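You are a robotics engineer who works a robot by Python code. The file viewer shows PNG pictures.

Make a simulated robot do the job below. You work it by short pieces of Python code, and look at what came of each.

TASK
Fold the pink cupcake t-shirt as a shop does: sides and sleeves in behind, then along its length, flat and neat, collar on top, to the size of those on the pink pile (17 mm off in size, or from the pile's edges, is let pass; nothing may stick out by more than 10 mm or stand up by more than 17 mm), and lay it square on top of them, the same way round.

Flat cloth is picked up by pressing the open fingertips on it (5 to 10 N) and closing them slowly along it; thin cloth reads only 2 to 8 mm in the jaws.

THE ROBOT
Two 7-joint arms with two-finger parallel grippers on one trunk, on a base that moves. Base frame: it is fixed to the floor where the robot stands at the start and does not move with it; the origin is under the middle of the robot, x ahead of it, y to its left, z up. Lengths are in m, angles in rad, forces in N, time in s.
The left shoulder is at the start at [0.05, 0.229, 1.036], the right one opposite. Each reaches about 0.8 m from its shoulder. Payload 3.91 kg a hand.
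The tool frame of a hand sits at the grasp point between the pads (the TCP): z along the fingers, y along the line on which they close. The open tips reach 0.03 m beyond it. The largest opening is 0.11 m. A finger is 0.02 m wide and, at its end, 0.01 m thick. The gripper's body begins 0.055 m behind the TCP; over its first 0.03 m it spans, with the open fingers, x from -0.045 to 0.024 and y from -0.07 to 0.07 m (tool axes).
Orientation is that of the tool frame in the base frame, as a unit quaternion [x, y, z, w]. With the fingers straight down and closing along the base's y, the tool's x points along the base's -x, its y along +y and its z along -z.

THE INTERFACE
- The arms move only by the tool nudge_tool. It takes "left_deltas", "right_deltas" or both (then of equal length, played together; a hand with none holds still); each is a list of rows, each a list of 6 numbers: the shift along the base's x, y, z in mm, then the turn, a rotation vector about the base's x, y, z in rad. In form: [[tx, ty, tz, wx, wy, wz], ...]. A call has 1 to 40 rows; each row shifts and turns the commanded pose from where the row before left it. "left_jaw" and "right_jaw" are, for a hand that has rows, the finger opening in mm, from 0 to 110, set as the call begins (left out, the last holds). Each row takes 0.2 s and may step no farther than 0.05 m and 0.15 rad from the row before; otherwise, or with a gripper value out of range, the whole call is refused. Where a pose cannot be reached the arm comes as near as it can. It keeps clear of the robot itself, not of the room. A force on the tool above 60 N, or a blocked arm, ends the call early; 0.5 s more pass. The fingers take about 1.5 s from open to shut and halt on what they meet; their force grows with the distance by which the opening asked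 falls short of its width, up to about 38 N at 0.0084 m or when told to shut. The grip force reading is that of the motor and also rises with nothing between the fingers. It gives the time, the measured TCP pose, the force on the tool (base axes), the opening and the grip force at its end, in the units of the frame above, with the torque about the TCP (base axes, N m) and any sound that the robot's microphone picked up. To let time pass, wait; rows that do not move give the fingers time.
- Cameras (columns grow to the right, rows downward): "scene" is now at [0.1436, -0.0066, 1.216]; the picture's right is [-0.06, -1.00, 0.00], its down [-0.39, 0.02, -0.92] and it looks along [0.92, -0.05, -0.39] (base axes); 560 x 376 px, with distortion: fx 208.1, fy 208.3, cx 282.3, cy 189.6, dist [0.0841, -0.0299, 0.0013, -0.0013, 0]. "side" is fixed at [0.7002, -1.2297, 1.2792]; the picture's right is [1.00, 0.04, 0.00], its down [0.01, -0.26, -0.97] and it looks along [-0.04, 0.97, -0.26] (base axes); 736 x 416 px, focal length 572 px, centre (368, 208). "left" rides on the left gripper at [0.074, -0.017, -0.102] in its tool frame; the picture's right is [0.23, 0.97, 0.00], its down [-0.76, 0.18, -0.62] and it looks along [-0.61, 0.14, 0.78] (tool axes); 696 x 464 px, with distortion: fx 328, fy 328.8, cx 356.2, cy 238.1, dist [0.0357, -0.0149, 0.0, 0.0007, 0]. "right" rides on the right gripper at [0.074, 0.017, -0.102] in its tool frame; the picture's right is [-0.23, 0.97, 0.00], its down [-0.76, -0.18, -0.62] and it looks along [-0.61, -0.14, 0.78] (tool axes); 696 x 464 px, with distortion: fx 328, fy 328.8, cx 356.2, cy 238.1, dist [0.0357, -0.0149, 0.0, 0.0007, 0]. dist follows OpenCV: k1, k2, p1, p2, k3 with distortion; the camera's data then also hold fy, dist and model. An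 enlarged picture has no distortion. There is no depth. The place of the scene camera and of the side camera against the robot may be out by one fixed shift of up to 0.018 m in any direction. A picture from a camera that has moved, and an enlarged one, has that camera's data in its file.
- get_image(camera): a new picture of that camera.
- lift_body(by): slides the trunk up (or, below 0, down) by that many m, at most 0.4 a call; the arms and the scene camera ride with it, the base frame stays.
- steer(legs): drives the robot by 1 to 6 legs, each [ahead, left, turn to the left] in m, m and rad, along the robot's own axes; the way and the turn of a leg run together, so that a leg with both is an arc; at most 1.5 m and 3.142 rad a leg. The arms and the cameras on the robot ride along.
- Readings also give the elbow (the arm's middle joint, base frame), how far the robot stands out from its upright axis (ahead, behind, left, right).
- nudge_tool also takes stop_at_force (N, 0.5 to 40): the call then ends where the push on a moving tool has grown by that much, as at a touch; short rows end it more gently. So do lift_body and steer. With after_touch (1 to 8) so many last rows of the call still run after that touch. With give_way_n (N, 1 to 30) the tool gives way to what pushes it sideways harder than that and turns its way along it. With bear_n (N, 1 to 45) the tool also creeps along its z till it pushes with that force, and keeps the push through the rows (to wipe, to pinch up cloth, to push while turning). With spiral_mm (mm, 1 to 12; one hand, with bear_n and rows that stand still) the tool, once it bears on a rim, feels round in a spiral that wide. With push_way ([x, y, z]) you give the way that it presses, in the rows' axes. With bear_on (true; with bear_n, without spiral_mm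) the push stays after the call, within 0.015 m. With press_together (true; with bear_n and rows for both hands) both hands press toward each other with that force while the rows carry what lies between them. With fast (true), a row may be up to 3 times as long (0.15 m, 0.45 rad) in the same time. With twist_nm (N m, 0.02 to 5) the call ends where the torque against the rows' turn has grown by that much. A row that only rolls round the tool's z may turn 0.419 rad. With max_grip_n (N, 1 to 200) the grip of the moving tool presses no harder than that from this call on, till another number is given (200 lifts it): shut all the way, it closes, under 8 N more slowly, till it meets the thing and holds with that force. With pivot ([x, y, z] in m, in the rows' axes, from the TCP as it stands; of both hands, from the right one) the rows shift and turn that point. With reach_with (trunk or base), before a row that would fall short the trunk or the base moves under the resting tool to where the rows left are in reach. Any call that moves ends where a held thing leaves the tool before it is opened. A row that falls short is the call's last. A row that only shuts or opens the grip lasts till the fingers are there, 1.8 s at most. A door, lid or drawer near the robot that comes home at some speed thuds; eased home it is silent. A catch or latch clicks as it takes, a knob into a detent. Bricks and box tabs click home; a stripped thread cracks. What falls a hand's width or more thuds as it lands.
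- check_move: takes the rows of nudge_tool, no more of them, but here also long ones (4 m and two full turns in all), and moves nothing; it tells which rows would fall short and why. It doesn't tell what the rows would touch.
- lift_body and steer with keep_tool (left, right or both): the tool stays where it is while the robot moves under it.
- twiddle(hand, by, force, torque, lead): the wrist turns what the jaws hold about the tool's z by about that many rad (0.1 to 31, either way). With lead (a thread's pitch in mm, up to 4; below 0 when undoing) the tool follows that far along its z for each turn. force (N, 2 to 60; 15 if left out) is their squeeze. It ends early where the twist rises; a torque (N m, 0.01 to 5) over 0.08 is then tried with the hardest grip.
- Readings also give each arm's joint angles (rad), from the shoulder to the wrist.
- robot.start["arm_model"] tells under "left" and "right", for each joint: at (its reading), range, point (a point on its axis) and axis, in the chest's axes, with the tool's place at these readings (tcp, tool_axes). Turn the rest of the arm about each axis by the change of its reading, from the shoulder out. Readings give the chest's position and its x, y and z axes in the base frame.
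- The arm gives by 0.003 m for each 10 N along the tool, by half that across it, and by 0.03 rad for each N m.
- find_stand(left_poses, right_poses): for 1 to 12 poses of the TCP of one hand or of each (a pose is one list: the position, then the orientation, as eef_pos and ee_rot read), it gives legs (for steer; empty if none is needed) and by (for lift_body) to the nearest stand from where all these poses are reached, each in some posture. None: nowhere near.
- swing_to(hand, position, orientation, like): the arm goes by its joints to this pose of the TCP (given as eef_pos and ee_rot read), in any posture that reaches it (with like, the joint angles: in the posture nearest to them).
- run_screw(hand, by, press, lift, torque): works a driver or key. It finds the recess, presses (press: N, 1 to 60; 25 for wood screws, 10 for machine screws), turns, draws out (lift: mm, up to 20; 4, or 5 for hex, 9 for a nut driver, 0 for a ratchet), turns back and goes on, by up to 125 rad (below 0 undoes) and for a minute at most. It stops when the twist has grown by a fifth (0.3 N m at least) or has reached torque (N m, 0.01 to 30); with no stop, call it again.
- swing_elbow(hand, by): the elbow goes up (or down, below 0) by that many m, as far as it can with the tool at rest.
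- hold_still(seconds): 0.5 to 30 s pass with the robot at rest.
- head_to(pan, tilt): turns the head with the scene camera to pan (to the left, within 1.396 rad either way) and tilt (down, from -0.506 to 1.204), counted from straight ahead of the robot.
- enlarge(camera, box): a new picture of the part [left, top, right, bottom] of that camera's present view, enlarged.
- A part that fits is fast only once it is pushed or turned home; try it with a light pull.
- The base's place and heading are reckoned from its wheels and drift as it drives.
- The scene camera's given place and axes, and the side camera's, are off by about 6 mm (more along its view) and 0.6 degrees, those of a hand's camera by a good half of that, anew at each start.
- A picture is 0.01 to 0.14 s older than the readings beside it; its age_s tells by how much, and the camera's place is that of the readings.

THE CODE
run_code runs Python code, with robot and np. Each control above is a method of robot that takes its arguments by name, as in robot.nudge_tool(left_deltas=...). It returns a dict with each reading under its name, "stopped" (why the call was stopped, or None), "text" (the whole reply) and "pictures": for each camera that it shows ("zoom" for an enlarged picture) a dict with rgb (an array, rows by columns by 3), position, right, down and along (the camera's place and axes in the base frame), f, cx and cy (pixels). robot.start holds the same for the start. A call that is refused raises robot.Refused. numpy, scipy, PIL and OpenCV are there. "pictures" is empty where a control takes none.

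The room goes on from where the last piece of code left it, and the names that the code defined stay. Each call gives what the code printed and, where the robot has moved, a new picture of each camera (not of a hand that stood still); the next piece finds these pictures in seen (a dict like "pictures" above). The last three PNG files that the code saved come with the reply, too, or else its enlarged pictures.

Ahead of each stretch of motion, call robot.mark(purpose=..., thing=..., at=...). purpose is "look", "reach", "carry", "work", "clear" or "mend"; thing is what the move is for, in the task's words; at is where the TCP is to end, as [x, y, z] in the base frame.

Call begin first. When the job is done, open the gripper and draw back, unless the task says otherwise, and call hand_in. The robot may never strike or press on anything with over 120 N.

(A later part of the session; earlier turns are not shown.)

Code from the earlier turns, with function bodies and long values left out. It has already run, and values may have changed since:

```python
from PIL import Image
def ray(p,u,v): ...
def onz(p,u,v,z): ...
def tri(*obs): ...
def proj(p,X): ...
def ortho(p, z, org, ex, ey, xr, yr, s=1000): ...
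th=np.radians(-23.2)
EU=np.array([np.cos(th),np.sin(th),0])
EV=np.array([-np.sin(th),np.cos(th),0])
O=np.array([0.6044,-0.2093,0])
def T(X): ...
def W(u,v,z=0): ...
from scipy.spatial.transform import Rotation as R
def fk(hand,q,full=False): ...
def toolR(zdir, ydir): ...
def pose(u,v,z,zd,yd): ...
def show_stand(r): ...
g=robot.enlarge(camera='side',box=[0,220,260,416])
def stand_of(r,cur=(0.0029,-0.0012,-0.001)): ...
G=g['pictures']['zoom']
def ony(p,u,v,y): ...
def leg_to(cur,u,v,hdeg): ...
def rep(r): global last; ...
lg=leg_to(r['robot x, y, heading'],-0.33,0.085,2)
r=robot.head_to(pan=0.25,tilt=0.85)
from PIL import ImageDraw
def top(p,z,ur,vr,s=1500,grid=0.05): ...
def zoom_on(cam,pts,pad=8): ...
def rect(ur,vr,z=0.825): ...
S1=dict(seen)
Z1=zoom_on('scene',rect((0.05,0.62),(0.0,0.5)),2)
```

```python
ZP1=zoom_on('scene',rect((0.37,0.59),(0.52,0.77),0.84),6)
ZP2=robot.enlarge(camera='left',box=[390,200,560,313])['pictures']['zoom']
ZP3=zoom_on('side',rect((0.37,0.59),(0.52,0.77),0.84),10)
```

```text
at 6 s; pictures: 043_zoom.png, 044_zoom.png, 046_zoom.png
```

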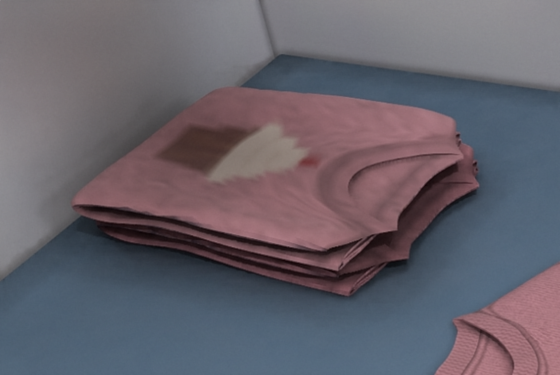

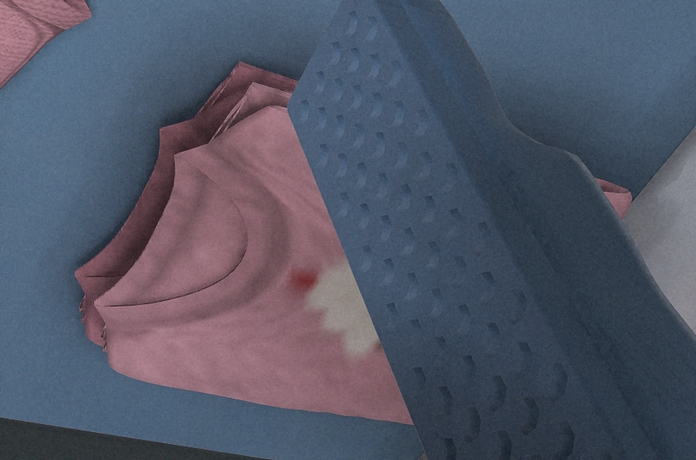

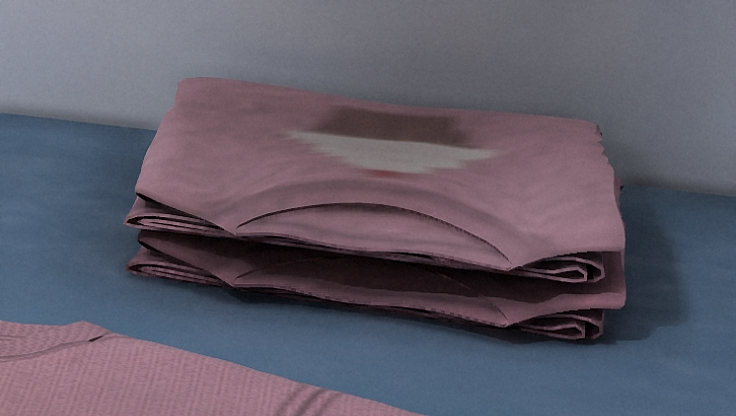

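```python
def o2uv(p,u,v,z=0.823): return tuple(proj(p,W(u,v,z))[0])
for nm,l,rr in [('cherry',(0.310,0.382),(0.311,0.365)),('pit',(0.151,0.291),(0.151,0.273)),('hps',(0.255,0.472),(0.255,0.450)),('hpsF',(0.358,0.473),(0.357,0.452)),('cupbase',(0.291,0.278),(0.290,0.266))]:
    x,res=tri((S1['left'],*o2uv(S1['left'],*l)),(S1['right'],*o2uv(S1['right'],*rr)));print(nm,T(x),round(res[0],4))
from scipy.interpolate import PchipInterpolator, CubicSpline
from scipy.spatial.transform import RotationSpline, Slerp
BM=np.stack([EU,EV,[0,0,1.]],1)   # table -> base
def ori(cam_deg,fwd=0,side=0):
    # camera side (tool x) at cam_deg from +u; fingers tilted toward +u by fwd, toward +v by side
    c=np.radians(cam_deg);x=np.array([np.cos(c),np.sin(c),0]);z=np.array([0,0,-1.]);M=np.stack([x,np.cross(z,x),z],1)
    return R.from_matrix(BM@R.from_rotvec(np.radians([side,-fwd,0])).as_matrix()@M)
def cur(hand,r=None):
    r=r or last;Rr=R.from_quat(r[hand+'_ee_rot']);return T(np.array(r[hand+'_eef_pos'])+Rr.apply([0,0,0.03])),Rr
def make_path(wps,speed=0.035,rspeed=0.12,n=None,ease=True):
    # wps: dict hand -> list of (tip in table frame, Rotation); same count per hand
    K=len(next(iter(wps.values())));d=np.zeros(K-1)
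    for w in wps.values():
        for i in range(K-1):
            d[i]=max(d[i],np.linalg.norm(np.array(w[i+1][0])-np.array(w[i][0]))/speed,(w[i+1][1]*w[i][1].inv()).magnitude()/rspeed,1e-3)
    s=np.r_[0,np.cumsum(d)]
    n=n or int(np.ceil(s[-1]+(2 if ease else 0)))
    vel=np.ones(n)
    if ease and n>=4: vel[[0,-1]]=0.33;vel[[1,-2]]=0.72
    t=np.r_[0,np.cumsum(vel)];t=t/t[-1]*s[-1];t[-1]=s[-1]
    out={}
    for h_,w in wps.items():
        P=PchipInterpolator(s,np.array([q[0] for q in w],float))(t)
        Rs=Slerp(s,R.concatenate([q[1] for q in w]))(t)
        out[h_]=(np.array([W(*p) for p in P])-Rs.apply([0,0,0.03]),Rs)
    return out
def rows_of(path):
    o={}
    for h_,(P,Rs) in path.items():
        o[h_+'_deltas']=[list(map(float,np.r_[(P[i+1]-P[i])*1000,(Rs[i+1]*Rs[i].inv()).as_rotvec()])) for i in range(len(P)-1)]
    return o
def chk(wps):
    K=len(next(iter(wps.values())))
    o={}
    for h_,w in wps.items():
        P=np.array([W(*q[0])-q[1].apply([0,0,0.03]) for q in w])
        o[h_+'_deltas']=[list(map(float,np.r_[(P[i+1]-P[i])*1000,(w[i+1][1]*w[i][1].inv()).as_rotvec()])) for i in range(K-1)]
    r=robot.check_move(**o);print(r['text']);return r
zt=0.797
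Lw=[cur('left'),((0.093,0.352,0.85),ori(-90)),((0.093,0.352,0.80),ori(-90)),((0.06,0.352,1.05),ori(-90)),((0.02,0.352,1.31),ori(-90,15)),((0.2,0.352,1.13),ori(-90,20)),((0.45,0.352,0.90),ori(-90,48)),((0.37,0.352,0.93),ori(-90,25)),((0.23,0.352,0.81),ori(-90))]
Rw=[cur('right'),((0.184,0.045,0.85),ori(90)),((0.184,0.045,0.80),ori(90)),((0.08,0.045,0.96),ori(90)),((0.02,0.045,1.22),ori(90,10)),((0.19,0.045,1.04),ori(90,15)),((0.40,0.045,0.83),ori(90,35)),((0.37,0.045,0.84),ori(90,25)),((0.32,0.045,0.81),ori(90,10))]
r=chk({'left':Lw,'right':Rw});print({k:v for k,v in r.items() if k not in('text','pictures')})
```

```text
cherry [0.3251 0.3848 0.7988] 0.004
pit [0.1578 0.2889 0.7996] 0.0041
hps [0.2703 0.481  0.7922] 0.005
hpsF [0.3801 0.4834 0.7907] 0.004
cupbase [0.3001 0.2765 0.806 ] 0.002
every row is in reach
{'stopped': None, 'every row is in reach': ''}
at 6 s; pictures: scene, side
```

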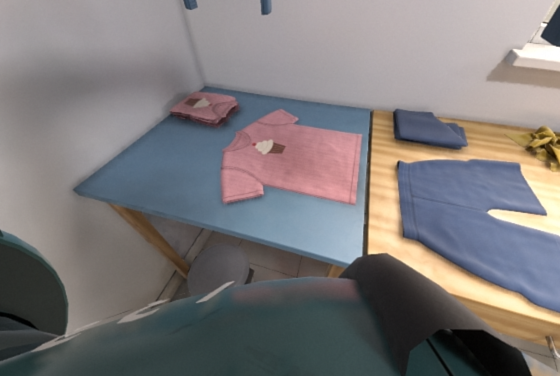

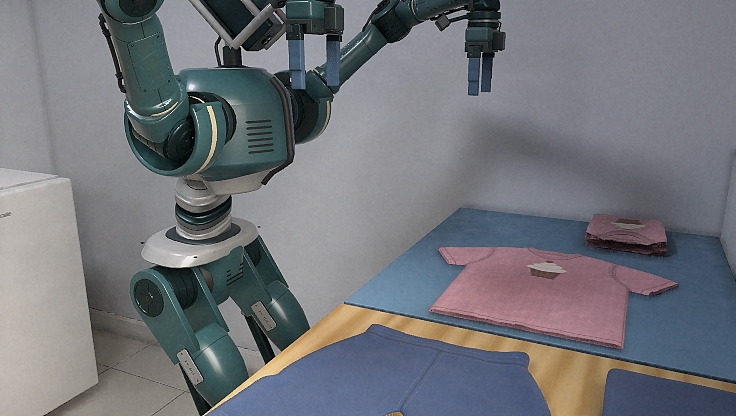

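```python
def go(wps,speed=0.035,rspeed=0.12,n=None,ease=True,**kw):
    w={h_:[cur(h_)]+list(x) for h_,x in wps.items()}
    rows=rows_of(make_path(w,speed,rspeed,n,ease))
    N=len(next(iter(rows.values())))
    mx=max(np.linalg.norm(np.array(v)[:,:3],axis=1).max() for v in rows.values());mr=max(np.linalg.norm(np.array(v)[:,3:],axis=1).max() for v in rows.values())
    print('rows',N,'max step',round(mx,1),round(mr,3))
    r=robot.nudge_tool(**rows,**kw);rep(r)
    for h_ in wps: print(' tip',h_,cur(h_)[0],'aim',np.array(wps[h_][-1][0]))
    extra=[l for l in r['text'].split('\n') if not any(l.startswith(k) for k in ('clock','left_','right_','trunk','robot x','stands','chest','head'))]
    if extra: print(extra)
    return r
robot.mark(purpose='reach',thing='pink cupcake t-shirt (near cuff and hem corner)',at=list(W(0.093,0.352,0.83)))
r=go({'left':[((0.093,0.352,0.845),ori(-90))],'right':[((0.184,0.047,0.845),ori(90))]},left_jaw=40,right_jaw=40)
```

```text
rows 16 max step 30.2 0.115
stopped None t 9.2 base [-0.3349  0.0859] 3.0 chest z 1.1354
left [0.0929 0.3518 0.875 ] z [-0.  0. -1.] y [-1.  0.  0.] F [-0.   0.1  0.3] w 0.0405 0.0 q [ 1.85  0.86 -2.17  1.86 -1.49  1.16 -0.69]
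right [0.1845 0.0469 0.8745] z [ 0. -0. -1.] y [ 1. -0.  0.] F [ 0.  -0.1  0.1] w 0.0404 0.1 q [ 1.83  0.2  -2.22  1.37 -1.16  1.07 -0.54]
 tip left [0.0928 0.3518 0.845 ] aim [0.093 0.352 0.845]
 tip right [0.1845 0.0468 0.8445] aim [0.184 0.047 0.845]
["left joints allow a turn about the tool's z of: [2.269, -3.665]", "right joints allow a turn about the tool's z of: [3.665, -2.443]"]
at 9 s; pictures: scene, right, left, side
```

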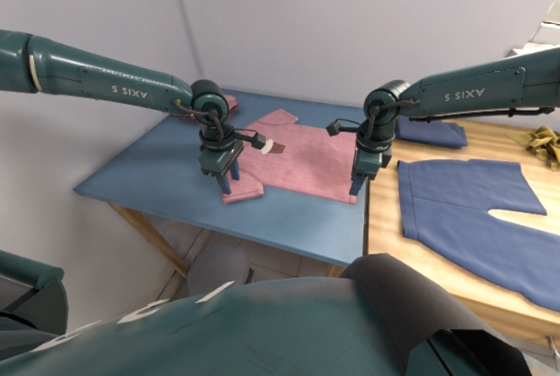

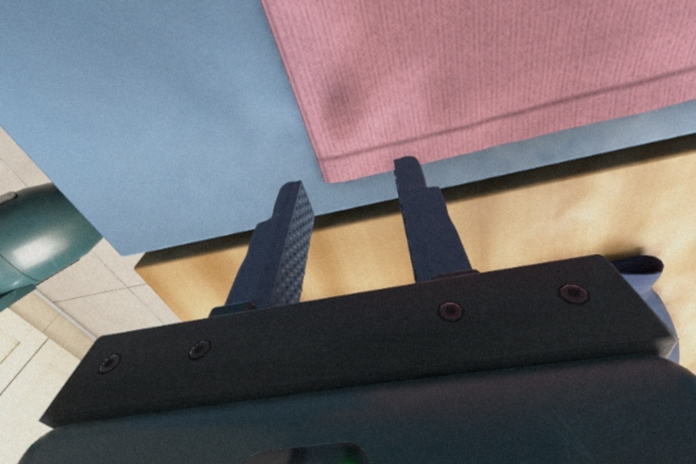

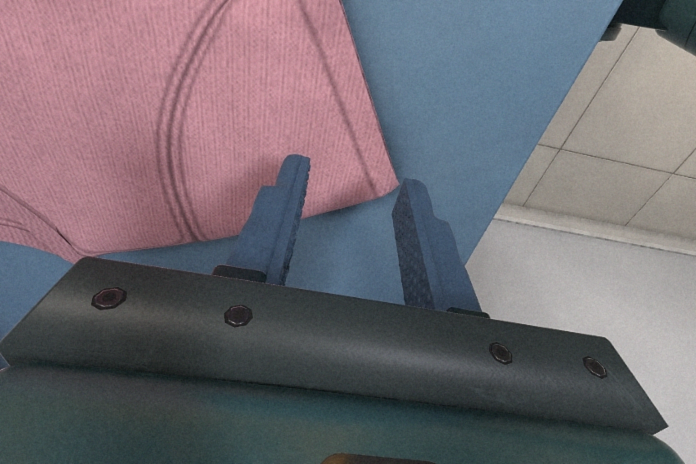

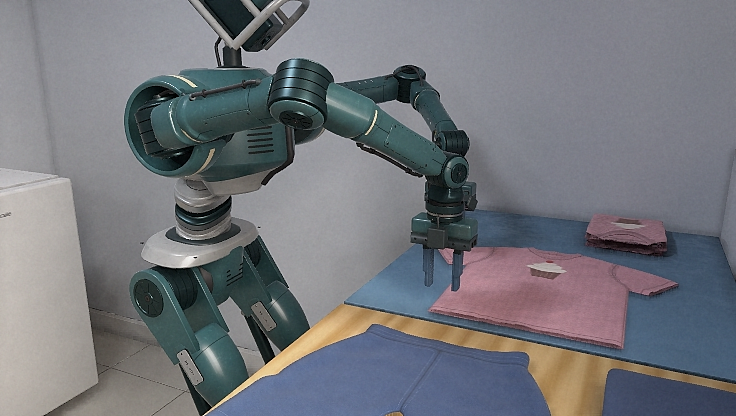

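```python
S2=dict(seen)
for z in (0.795,0.80,0.805):
    print(z,'R corner',T(onz(S2['right'],327,182,z)),'edge',T(onz(S2['right'],262,0,z)),'L corner',T(onz(S2['left'],399,186,z)),'cuff',T(onz(S2['left'],341,0,z)))
print(T(tri((S2['right'],327,182),(S1['right'],427,148))[0]),T(tri((S2['left'],399,186),(S1['right'],671,36))[0]))
print('table corner',T(tri((S2['right'],121,254),(S1['right'],402,41))[0]))
# fingertips in the hand cameras
for h_ in ('left','right'):
    tip,Rr=cur(h_);P=W(*tip);M=Rr.as_matrix()
    print(h_,[np.round(proj(S2[h_],P+M@np.array([0.01,s*0.0202,0]))[0]) for s in (-1,1)])
    print(' side',[np.round(proj(S2['side'],P+M@np.array([0.0,s*0.0252,0]))[0],1) for s in (-1,1)],' scene',[np.round(proj(S2['scene'],P+M@np.array([0.0,s*0.0252,0]))[0],1) for s in (-1,1)])
zs=robot.enlarge(camera='side',box=[400,230,520,298])
zc=robot.enlarge(camera='scene',box=[195,150,285,210])
zc2=robot.enlarge(camera='scene',box=[315,155,405,215])
```

```text
0.795 R corner [0.1612 0.0285 0.795 ] edge [0.159 0.121 0.795] L corner [0.0603 0.3724 0.795 ] cuff [0.1142 0.289  0.795 ]
0.8 R corner [0.1624 0.0311 0.8   ] edge [0.1601 0.121  0.8   ] L corner [0.0617 0.3698 0.8   ] cuff [0.1141 0.2887 0.8   ]
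0.805 R corner [0.1635 0.0337 0.805 ] edge [0.1613 0.121  0.805 ] L corner [0.063  0.3672 0.805 ] cuff [0.114  0.2884 0.805 ]
[0.1654 0.0304 0.804 ] [0.0652 0.3628 0.8084]
table corner [0.0037 0.004  0.7962]
left [array([316., 159.]), array([405., 178.])]
 side [array([454.6, 245.6]), array([434.5, 242.6])]  scene [array([235.9, 185. ]), array([227.2, 198.7])]
right [array([308., 181.]), array([398., 161.])]
 side [array([427.1, 295.6]), array([452.9, 300.4])]  scene [array([350.8, 199.7]), array([352.5, 185.9])]
at 9 s; pictures: 051_zoom.png, 052_zoom.png, 053_zoom.png
```

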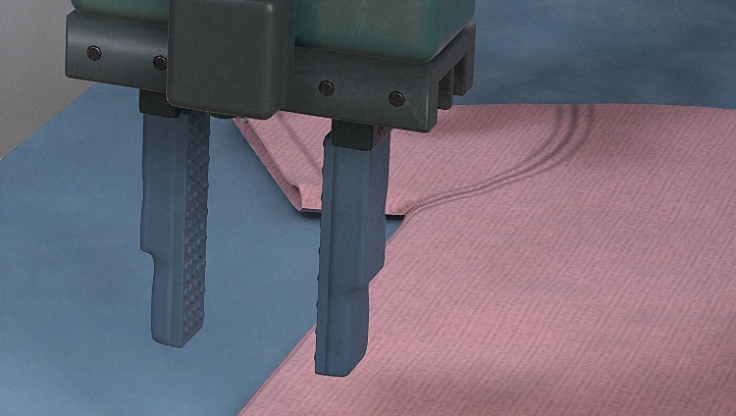

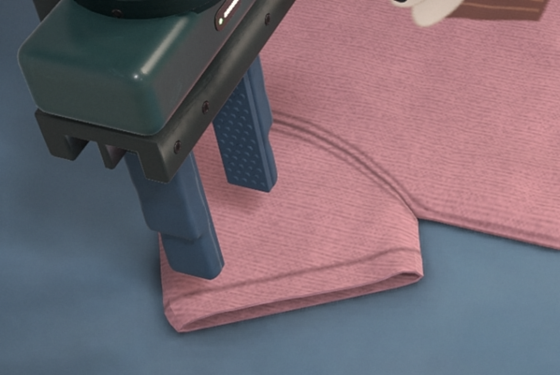

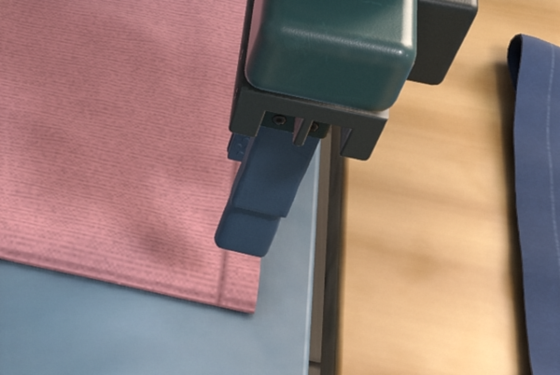

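```python
r=go({'left':[((0.098,0.355,0.813),ori(-90))],'right':[((0.189,0.049,0.813),ori(90))]},n=4)
Z6=[[0.]*6]
r=robot.nudge_tool(left_deltas=Z6*7,right_deltas=Z6*7,bear_n=7);rep(r);print(cur('left')[0],cur('right')[0]);print(r['text'].split('head pan')[1])
zl=robot.enlarge(camera='left',box=[250,110,460,250]);zr=robot.enlarge(camera='right',box=[250,110,460,250])
```

```text
rows 4 max step 11.2 0.001
stopped None t 10.3 base [-0.3349  0.0859] 3.0 chest z 1.1354
left [0.0972 0.3551 0.8427] z [ 0.01 -0.   -1.  ] y [-1.    0.   -0.01] F [-0.   0.1  0.2] w 0.0405 0.0 q [ 1.78  0.84 -2.18  1.82 -1.54  1.09 -0.7 ]
right [0.1886 0.0496 0.8434] z [ 0. -0. -1.] y [ 1. -0.  0.] F [0. 0. 0.] w 0.0404 0.1 q [ 1.76  0.18 -2.23  1.31 -1.19  1.04 -0.55]
 tip left [0.0973 0.355  0.8127] aim [0.098 0.355 0.813]
 tip right [0.1886 0.0495 0.8134] aim [0.189 0.049 0.813]
["left joints allow a turn about the tool's z of: [2.269, -3.665]", "right joints allow a turn about the tool's z of: [3.665, -2.443]"]
stopped None t 11.9 base [-0.3349  0.0859] 3.0 chest z 1.1355
left [0.0979 0.3547 0.833 ] z [ 0.01 -0.   -1.  ] y [-1.    0.   -0.01] F [-0.1  1.2  7.4] w 0.0395 0.0 q [ 1.75  0.83 -2.18  1.8  -1.56  1.07 -0.69]
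right [0.189  0.0495 0.8299] z [ 0.  0. -1.] y [1. 0. 0.] F [-0.6 -0.7  7. ] w 0.0404 0.2 q [ 1.72  0.17 -2.23  1.3  -1.21  1.01 -0.55]
[0.0981 0.3547 0.803 ] [0.1891 0.0497 0.7999]
, tilt: [0.25, 0.852]
at 12 s; pictures: scene, right, left, side, 056_zoom.png, 057_zoom.png
```

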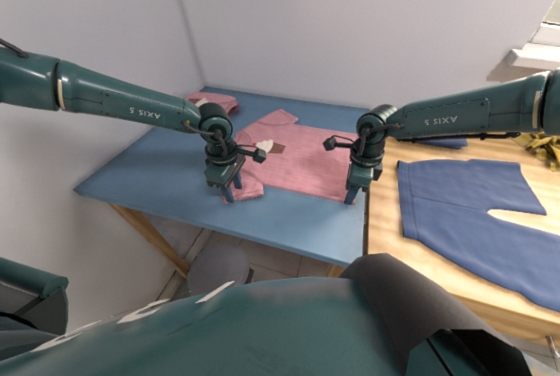

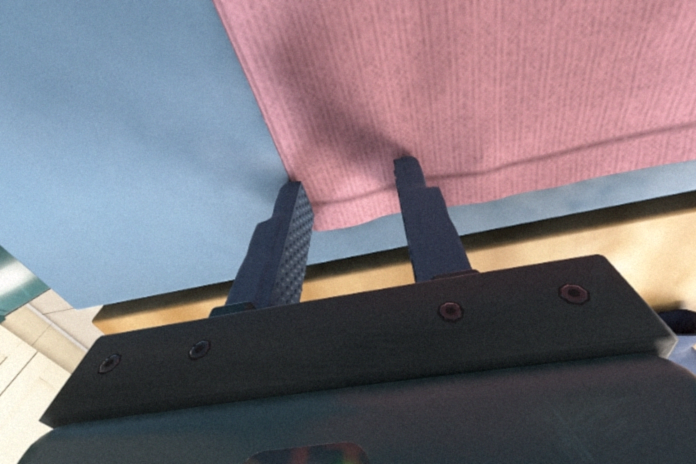

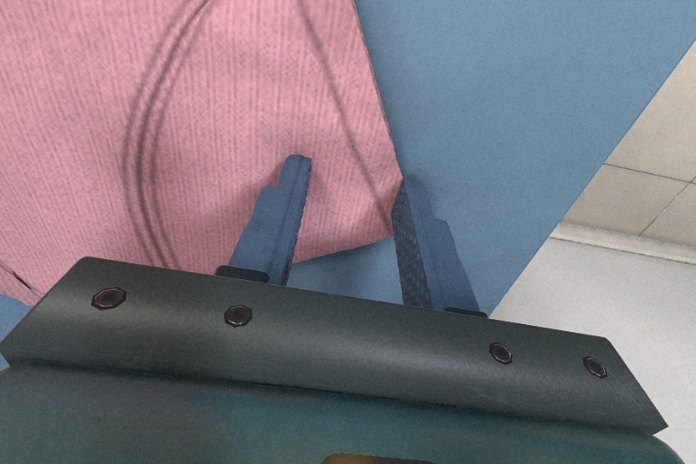

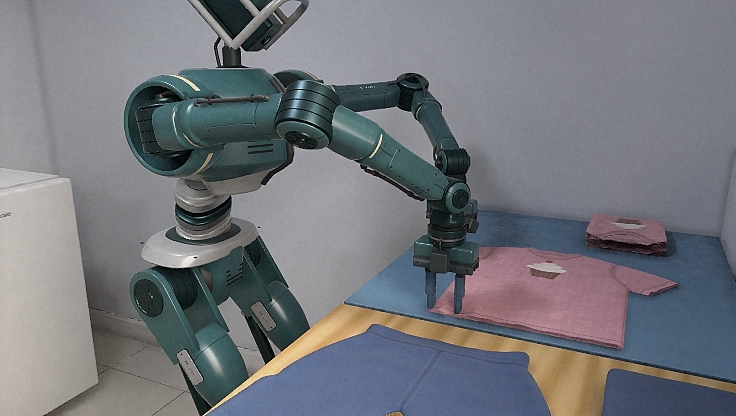

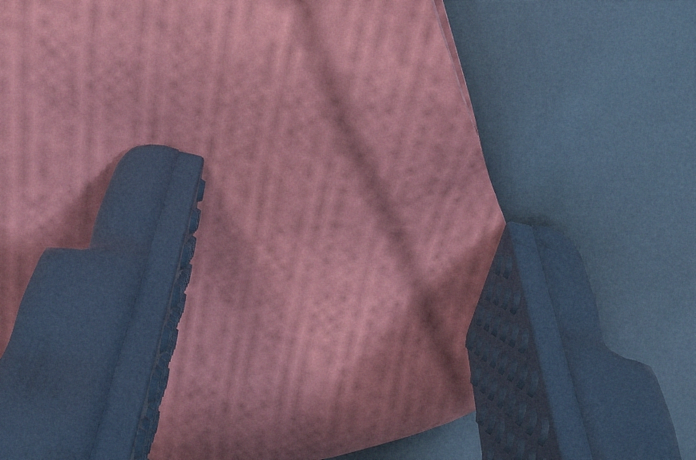

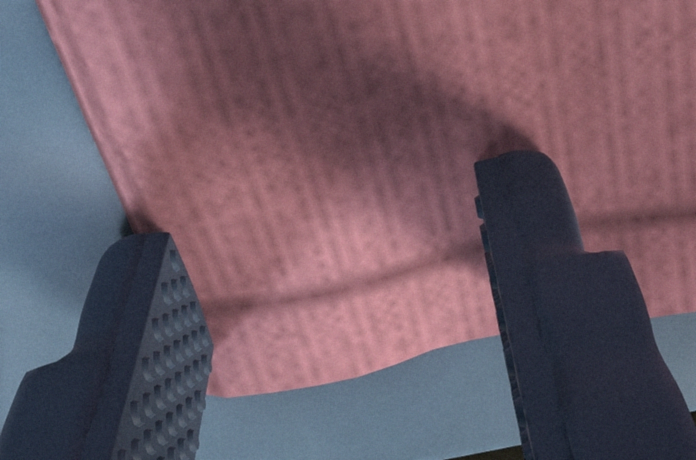

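```python
robot.mark(purpose='work',thing='pink cupcake t-shirt (pinch the cuff and hem corner)',at=list(last['left_eef_pos']))
for j in (28,16):
    r=robot.nudge_tool(left_deltas=Z6,right_deltas=Z6,bear_n=7,left_jaw=j,right_jaw=j);rep(r)
r=robot.nudge_tool(left_deltas=Z6*3,right_deltas=Z6*3,bear_n=7,left_jaw=0,right_jaw=0);rep(r);print(cur('left')[0],cur('right')[0])
zl=robot.enlarge(camera='left',box=[250,110,460,250]);zr=robot.enlarge(camera='right',box=[250,110,460,250]);zs=robot.enlarge(camera='side',box=[400,250,520,330])
```

```text
stopped None t 12.7 base [-0.3349  0.0859] 3.0 chest z 1.1354
left [0.0979 0.3545 0.833 ] z [ 0.01 -0.   -1.  ] y [-1.   -0.01 -0.01] F [-0.8 -0.1  7.2] w 0.0269 0.7 q [ 1.75  0.83 -2.18  1.8  -1.56  1.07 -0.68]
right [0.1899 0.0498 0.8298] z [ 0.01  0.   -1.  ] y [ 1.   -0.    0.01] F [ 1.2 -0.2  7.2] w 0.0282 0.8 q [ 1.72  0.17 -2.24  1.29 -1.21  1.01 -0.55]
stopped None t 13.5 base [-0.3349  0.0859] 3.0 chest z 1.1354
left [0.0979 0.3545 0.833 ] z [ 0.01 -0.01 -1.  ] y [-1.    0.   -0.01] F [-0.6 -0.4  6.7] w 0.0154 0.9 q [ 1.75  0.83 -2.18  1.81 -1.56  1.07 -0.69]
right [0.1893 0.0499 0.8299] z [ 0.01  0.   -1.  ] y [ 1.   -0.    0.01] F [1.2 0.2 6.9] w 0.0158 1.0 q [ 1.73  0.17 -2.24  1.3  -1.21  1.01 -0.55]
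stopped None t 19.1 base [-0.3349  0.0859] 3.0 chest z 1.1354
left [0.0981 0.3546 0.833 ] z [ 0.01 -0.   -1.  ] y [-1.   -0.   -0.01] F [-0.7  0.9  6.6] w 0.0042 13.9 q [ 1.75  0.83 -2.18  1.8  -1.56  1.07 -0.69]
right [0.1893 0.05   0.8299] z [ 0.01  0.   -1.  ] y [ 1.   -0.    0.01] F [0.2 1.2 7.2] w 0.0037 38.3 q [ 1.73  0.17 -2.24  1.3  -1.21  1.01 -0.55]
[0.0983 0.3545 0.803 ] [0.1896 0.05   0.7999]
at 19 s; pictures: scene, right, left, side, 062_zoom.png, 063_zoom.png, 064_zoom.png
```

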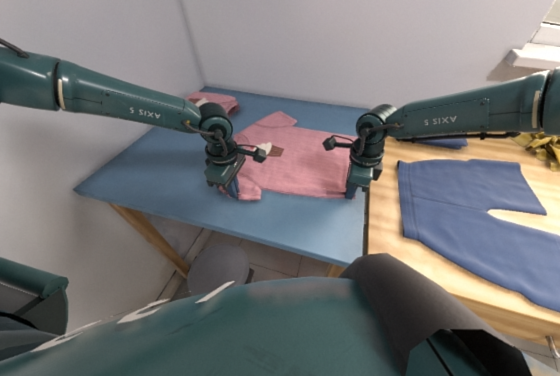

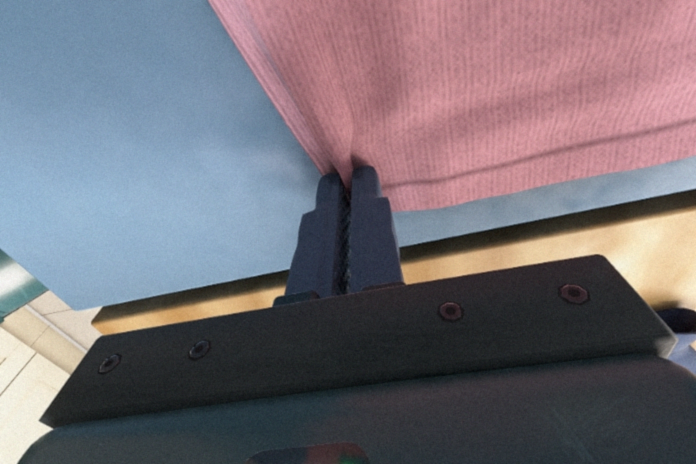

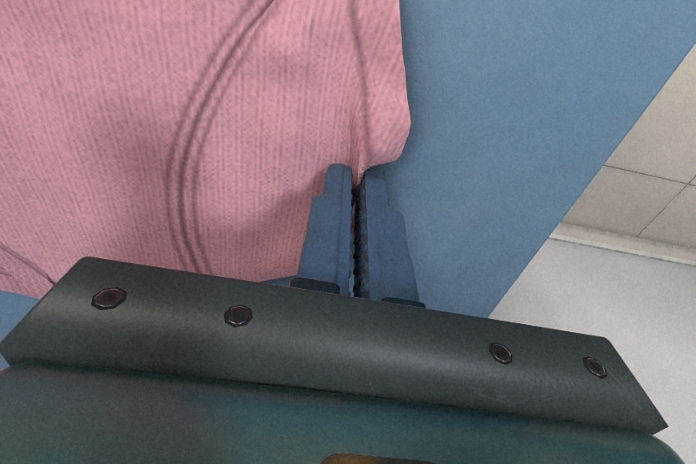

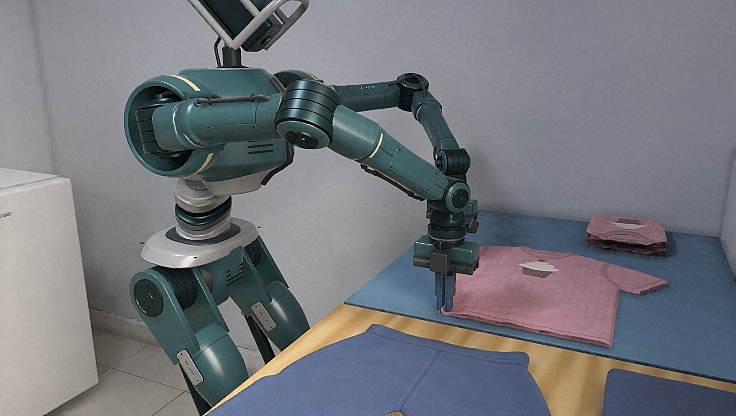

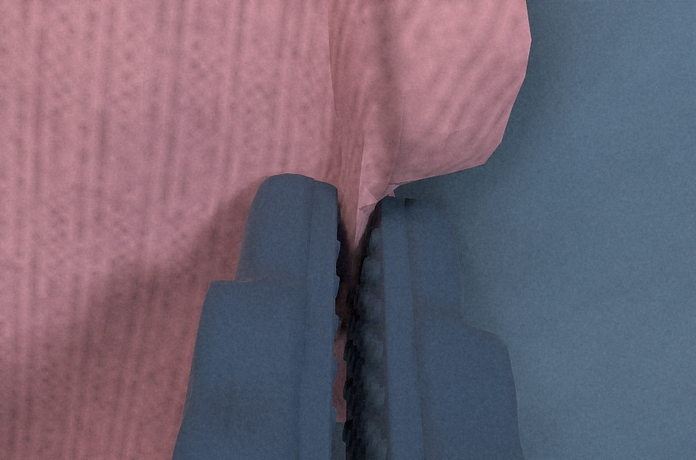

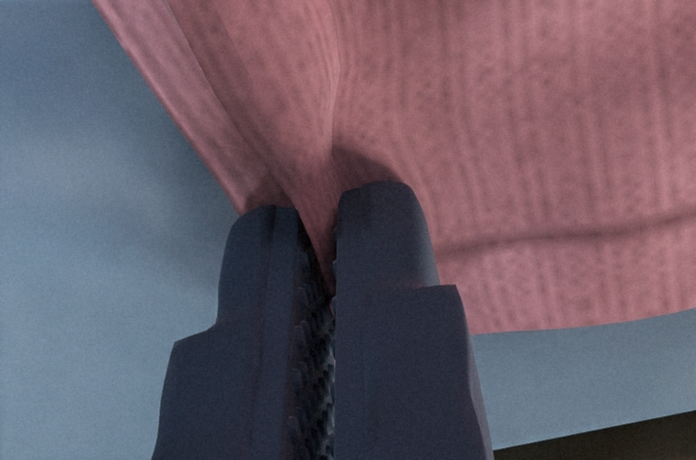

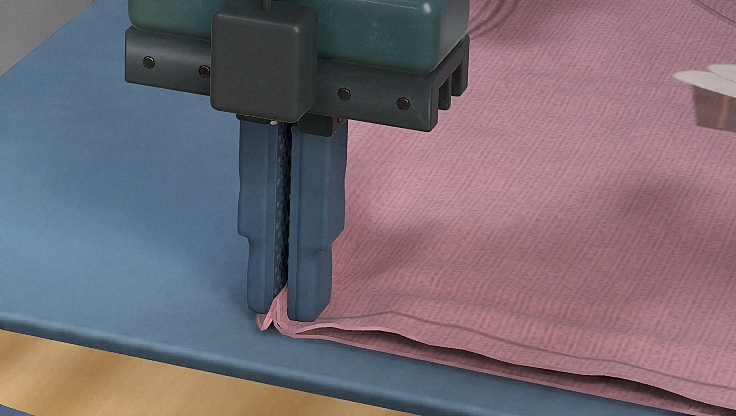

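```python
def pair(uR,zR,gam,aL,aR,vL=0.353,vR=0.050,dd=0.090):
    g_=np.radians(gam);return ((uR-dd*np.cos(g_),vL,zR+0.003+dd*np.sin(g_)),ori(-90,aL)),((uR,vR,zR),ori(90,aR))
robot.mark(purpose='work',thing='pink cupcake t-shirt (lift to turn it face down)',at=list(W(0.015,0.353,1.33)))
ps=[pair(0.175,0.83,28,0,0),pair(0.125,0.92,55,3,2)]
r=go({'left':[p[0] for p in ps],'right':[p[1] for p in ps]},speed=0.03)
if min(r['left_grip_width'],r['right_grip_width'])>0.002:
    ps=[pair(0.06,1.06,75,8,5),pair(0.015,1.21,90,15,10)]
    r=go({'left':[p[0] for p in ps],'right':[p[1] for p in ps]},speed=0.03)
```

```text
rows 9 max step 27.8 0.012
stopped None t 21.4 base [-0.3349  0.0859] 3.0 chest z 1.1359
left [0.0709 0.3533 1.0225] z [ 0.05 -0.   -1.  ] y [-1.    0.   -0.05] F [ 0.1  0.1 -0.2] w 0.0041 13.4 q [ 2.16  0.97 -2.03  1.99 -1.3   1.44 -0.69]
right [0.123  0.0491 0.9457] z [ 0.02  0.   -1.  ] y [1.   0.   0.02] F [ 0.3  0.3 -0.4] w 0.0036 38.1 q [ 1.98  0.33 -2.1   1.7  -1.22  1.16 -0.33]
 tip left [0.0725 0.3532 0.9925] aim [0.0734 0.353  0.9967]
 tip right [0.1236 0.0492 0.9157] aim [0.125 0.05  0.92 ]
["left joints allow a turn about the tool's z of: [2.269, -3.84]", "right joints allow a turn about the tool's z of: [3.665, -2.618]"]
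rows 13 max step 28.9 0.022
stopped None t 24.5 base [-0.3349  0.0859] 3.0 chest z 1.1359
left [0.0072 0.3534 1.3332] z [ 0.25  0.   -0.97] y [-0.97 -0.   -0.25] F [-0.   0.1 -0.5] w 0.0041 13.0 q [ 2.66  0.81 -1.72  1.57 -0.97  2.01 -0.76]
right [0.01   0.0504 1.2393] z [ 0.17 -0.   -0.98] y [0.98 0.   0.17] F [-0.3  0.4 -0.2] w 0.0036 38.0 q [ 2.56  0.4  -1.75  1.73 -0.82  1.64 -0.25]
 tip left [0.0148 0.3535 1.3042] aim [0.015 0.353 1.303]
 tip right [0.0152 0.0503 1.2098] aim [0.015 0.05  1.21 ]
["left joints allow a turn about the tool's z of: [2.094, -3.84]", "right joints allow a turn about the tool's z of: [3.491, -2.967]"]
at 25 s; pictures: scene, right, left, side
```

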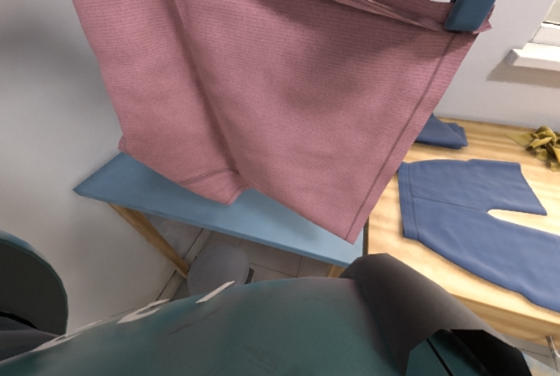

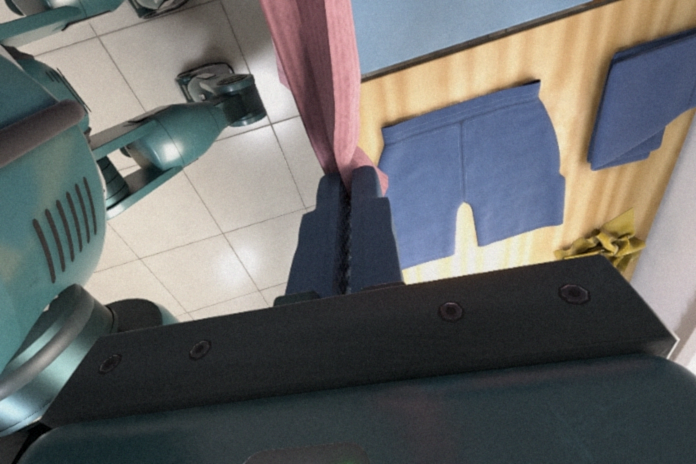

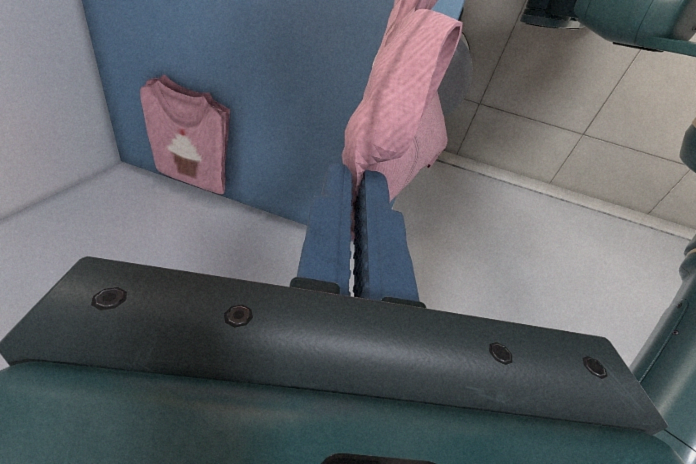

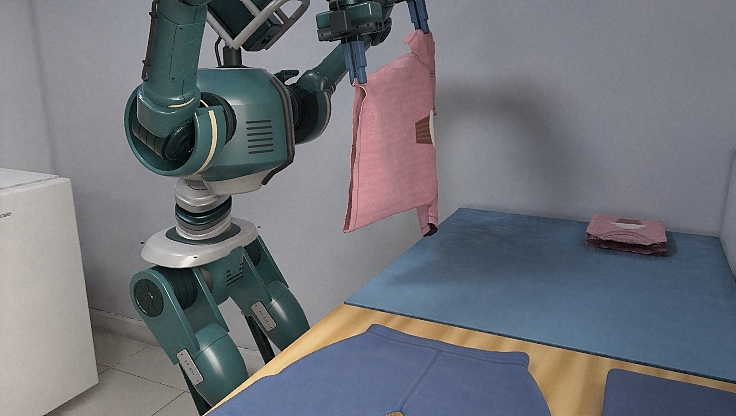

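```python
S3=dict(seen)
z1=robot.enlarge(camera='side',box=[250,20,620,260])['pictures']['zoom']
z2=robot.enlarge(camera='left',box=[290,0,590,200])['pictures']['zoom']
z3=robot.enlarge(camera='right',box=[60,0,390,220])['pictures']['zoom']
print('foot R',[T(onz(S3['right'],*uv,0.03)) for uv in [(178,80),(228,66),(190,104),(232,95)]])
print('knee R',[T(onz(S3['right'],*uv,z)) for uv in [(262,95),(250,75),(262,120)] for z in (0.5,)])
print('knee L',[T(onz(S3['left'],*uv,z)) for uv in [(522,20),(575,27)] for z in (0.5,)])
print('bin',[T(onz(S3['left'],*uv,z)) for uv in [(472,60),(455,110)] for z in (0.41,)])
```

```text
foot R [array([-0.4207, -0.0206,  0.03  ]), array([-0.2451, -0.0215,  0.03  ]), array([-0.423 , -0.0997,  0.03  ]), array([-0.2731, -0.1089,  0.03  ])]
knee R [array([-0.108 , -0.0423,  0.5   ]), array([-0.1168,  0.0031,  0.5   ]), array([-0.1301, -0.0947,  0.5   ])]
knee L [array([-0.1417,  0.2802,  0.5   ]), array([-0.2503,  0.2664,  0.5   ])]
bin [array([-0.0811,  0.387 ,  0.41  ]), array([-0.0905,  0.5142,  0.41  ])]
at 26 s; pictures: 069_zoom.png, 070_zoom.png, 071_zoom.png
```

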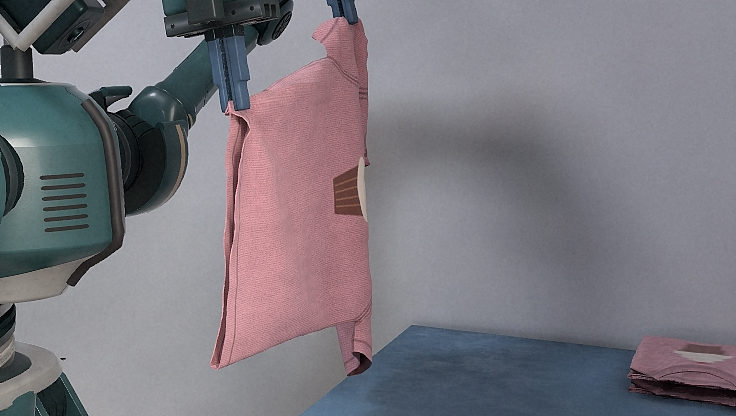

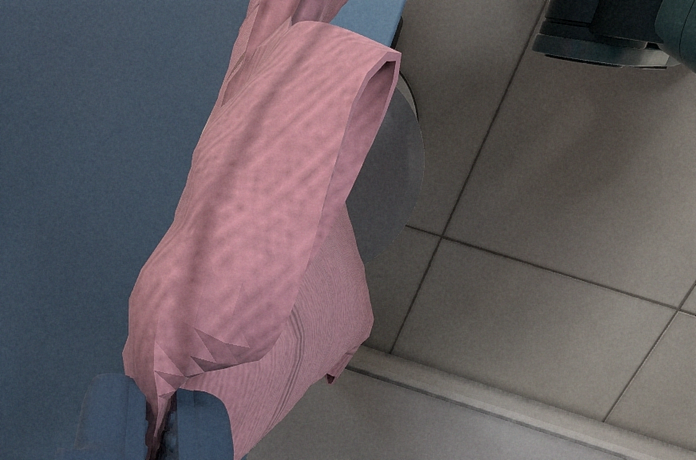

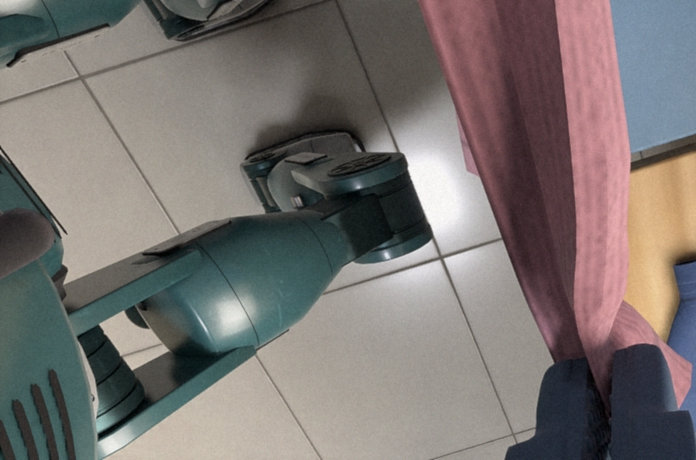

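```python
def fix(p,dz=-0.02):
    q=dict(p);q['position']=np.array(p['position'])+[0,0,dz];return q
print('tip',T(tri((fix(z1),352,376),(fix(S3['scene']),231,205))[0]))
print('hem corner',T(tri((fix(z1),214,368),(fix(S3['scene']),352,244))[0]))
print('L fingers check',proj(fix(z1),W(*cur('left')[0])),proj(fix(z1),W(*cur('right')[0])))
def cat(l,a_,ut,Ltot):
    s=Ltot-l;return ut+l+a_*np.arcsinh(s/a_),0.803+np.sqrt(s*s+a_*a_)-a_
for l,a_ in [(0.0,0.02),(0.1,0.04),(0.2,0.055),(0.27,0.06),(0.31,0.055)]:
    print(l,np.round(cat(l,a_,0.02,0.472),3),np.round(cat(l,a_,0.02,0.382),3))
```

```text
tip [0.0485 0.3302 0.8398]
hem corner [-0.0189  0.0542  0.9218]
L fingers check [[339.7729  27.3051]] [[235.5082 112.0627]]
0.0 [0.097 1.255] [0.093 1.166]
0.1 [0.237 1.137] [0.226 1.048]
0.2 [0.347 1.026] [0.325 0.938]
0.27 [0.406 0.954] [0.373 0.87 ]
0.31 [0.429 0.919] [0.39  0.839]
at 26 s; pictures: none, as the robot has not moved
```

```python
robot.mark(purpose='work',thing='pink cupcake t-shirt (lay it face down)',at=list(W(0.335,0.353,1.05)))
vL,vR=0.3535,0.050
r=go({'left':[((0.010,vL,1.272),ori(-90,15)),((0.085,vL,1.243),ori(-90,15)),((0.232,vL,1.135),ori(-90,16)),((0.342,vL,1.026),ori(-90,25))],
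      'right':[((0.010,vR,1.180),ori(90,10)),((0.081,vR,1.152),ori(90,10)),((0.221,vR,1.046),ori(90,11)),((0.320,vR,0.938),ori(90,20))]},speed=0.025)
S4=dict(seen) if False else None
Z=zoom_on('scene',rect((0.0,0.45),(0.0,0.52),0.82),2)
top(fix(Z),0.803,(-0.05,0.5),(-0.05,0.6),1300).save('t1.png')
z1=robot.enlarge(camera='side',box=[340,130,620,330])['pictures']['zoom']
Image.fromarray(z1['rgb']).save('t2.png')
```

```text
rows 21 max step 29.7 0.024
stopped None t 31.0 base [-0.3349  0.0859] 3.0 chest z 1.1355
left [0.3296 0.3524 1.0519] z [ 0.42  0.   -0.91] y [-0.91  0.   -0.42] F [-0.4  0.5  0. ] w 0.004 13.0 q [ 1.9   0.48 -1.93  1.02 -1.42  1.17 -1.1 ]
right [0.3103 0.0497 0.9663] z [ 0.34 -0.   -0.94] y [ 0.94 -0.    0.34] F [-0.1  0.2 -0.2] w 0.0036 37.8 q [ 1.85  0.14 -2.1   1.04 -1.36  1.09 -0.65]
 tip left [0.3423 0.3525 1.0247] aim [0.342  0.3535 1.026 ]
 tip right [0.3207 0.0496 0.9381] aim [0.32  0.05  0.938]
["left joints allow a turn about the tool's z of: [1.92, -4.189]", "right joints allow a turn about the tool's z of: [3.665, -2.269]"]
at 31 s; pictures: scene, right, left, side, t1.png, t2.png
```

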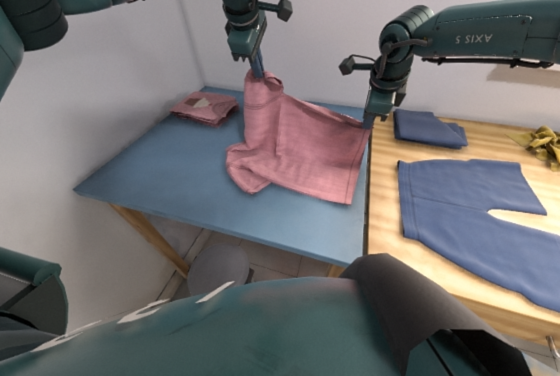

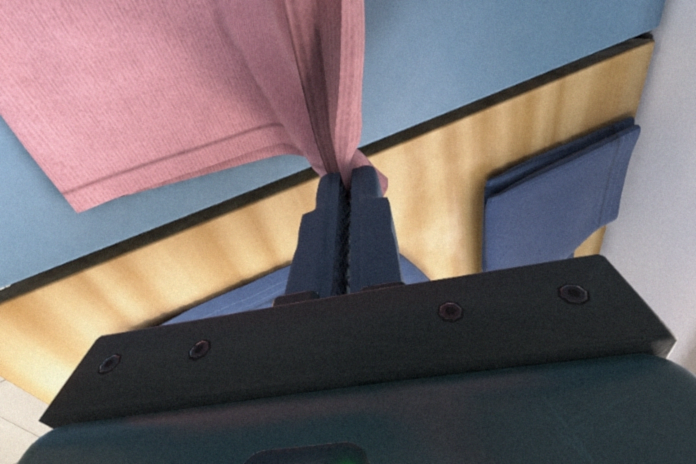

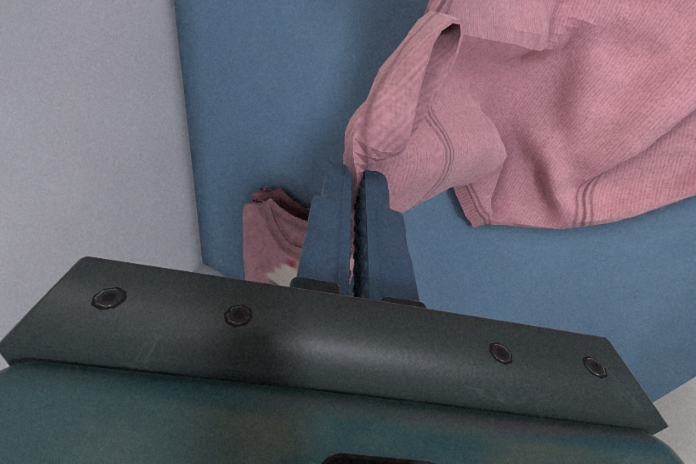

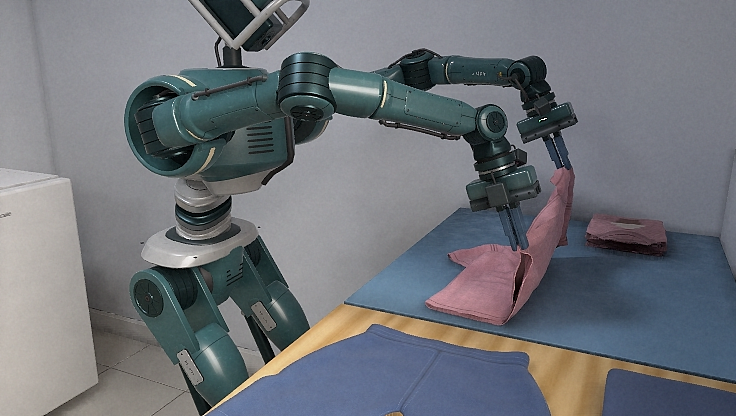

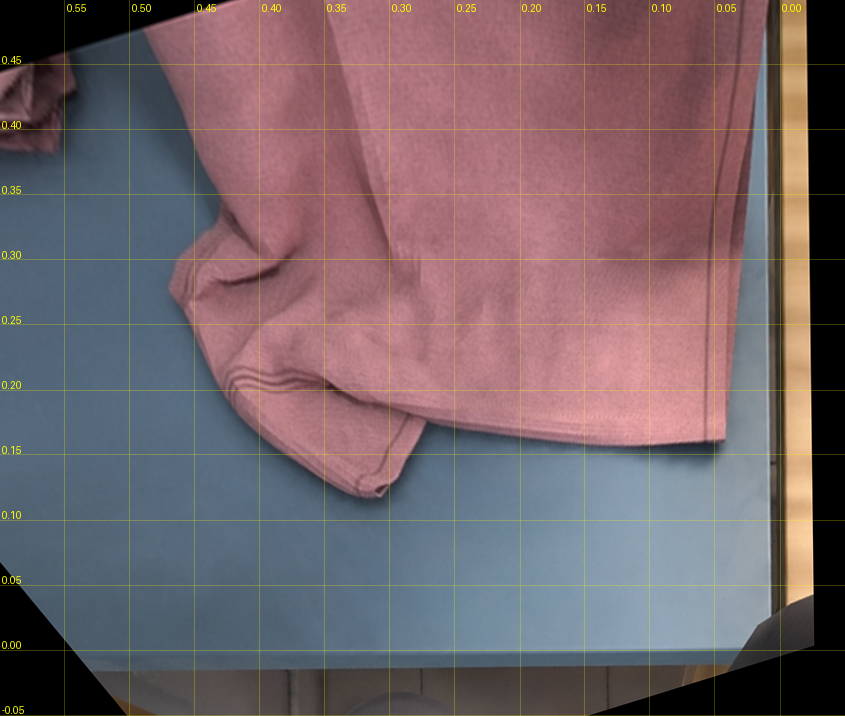

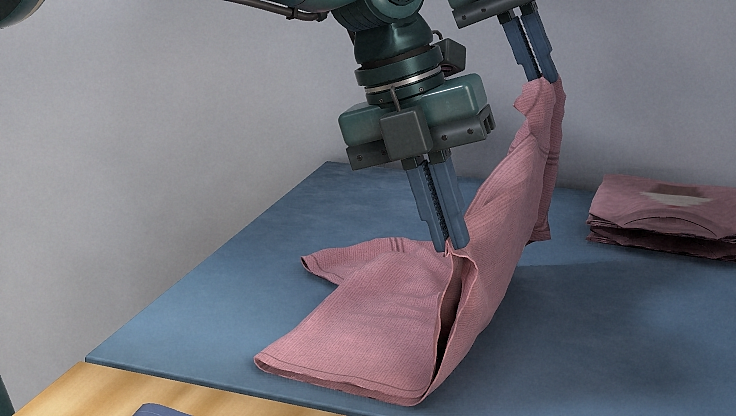

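```python
w={'left':[((0.41,vL,0.965),ori(-90,38)),((0.472,vL,0.905),ori(-90,52))],'right':[((0.378,vR,0.882),ori(90,30)),((0.425,vR,0.835),ori(90,40))]}
c_=chk({h_:[cur(h_)]+x for h_,x in w.items()})
if 'every row' in c_['text']:
    robot.mark(purpose='work',thing='pink cupcake t-shirt (lay it face down)',at=list(W(0.45,0.353,0.925)))
    r=go(w,speed=0.022,rspeed=0.08)
    Z=zoom_on('scene',rect((0.05,0.55),(0.0,0.52),0.82),2)
    top(fix(Z),0.803,(0.0,0.6),(-0.05,0.6),1300).save('t1.png')
    z1=robot.enlarge(camera='side',box=[400,170,660,330])['pictures']['zoom']
    Image.fromarray(z1['rgb']).save('t2.png')
```

```text
every row is in reach
rows 11 max step 19.5 0.055
stopped None t 34.0 base [-0.3349  0.0859] 3.0 chest z 1.1355
left [0.4474 0.3549 0.9237] z [ 0.79 -0.01 -0.61] y [-0.61 -0.   -0.79] F [-0.4  0.8 -0.1] w 0.0039 12.2 q [ 1.49  0.25 -1.91  0.51 -1.62  0.45 -1.15]
right [0.4057 0.0505 0.8583] z [ 0.65  0.   -0.76] y [ 0.76 -0.    0.65] F [-0.2  0.4  0. ] w 0.0036 37.8 q [ 1.5  -0.07 -2.21  0.51 -1.61  0.67 -0.65]
 tip left [0.4711 0.3548 0.9054] aim [0.472  0.3535 0.905 ]
 tip right [0.4251 0.0506 0.8354] aim [0.425 0.05  0.835]
["left joints allow a turn about the tool's z of: [1.745, -4.189]", "right joints allow a turn about the tool's z of: [3.665, -2.269]"]
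at 34 s; pictures: scene, right, left, side, t1.png, t2.png
```

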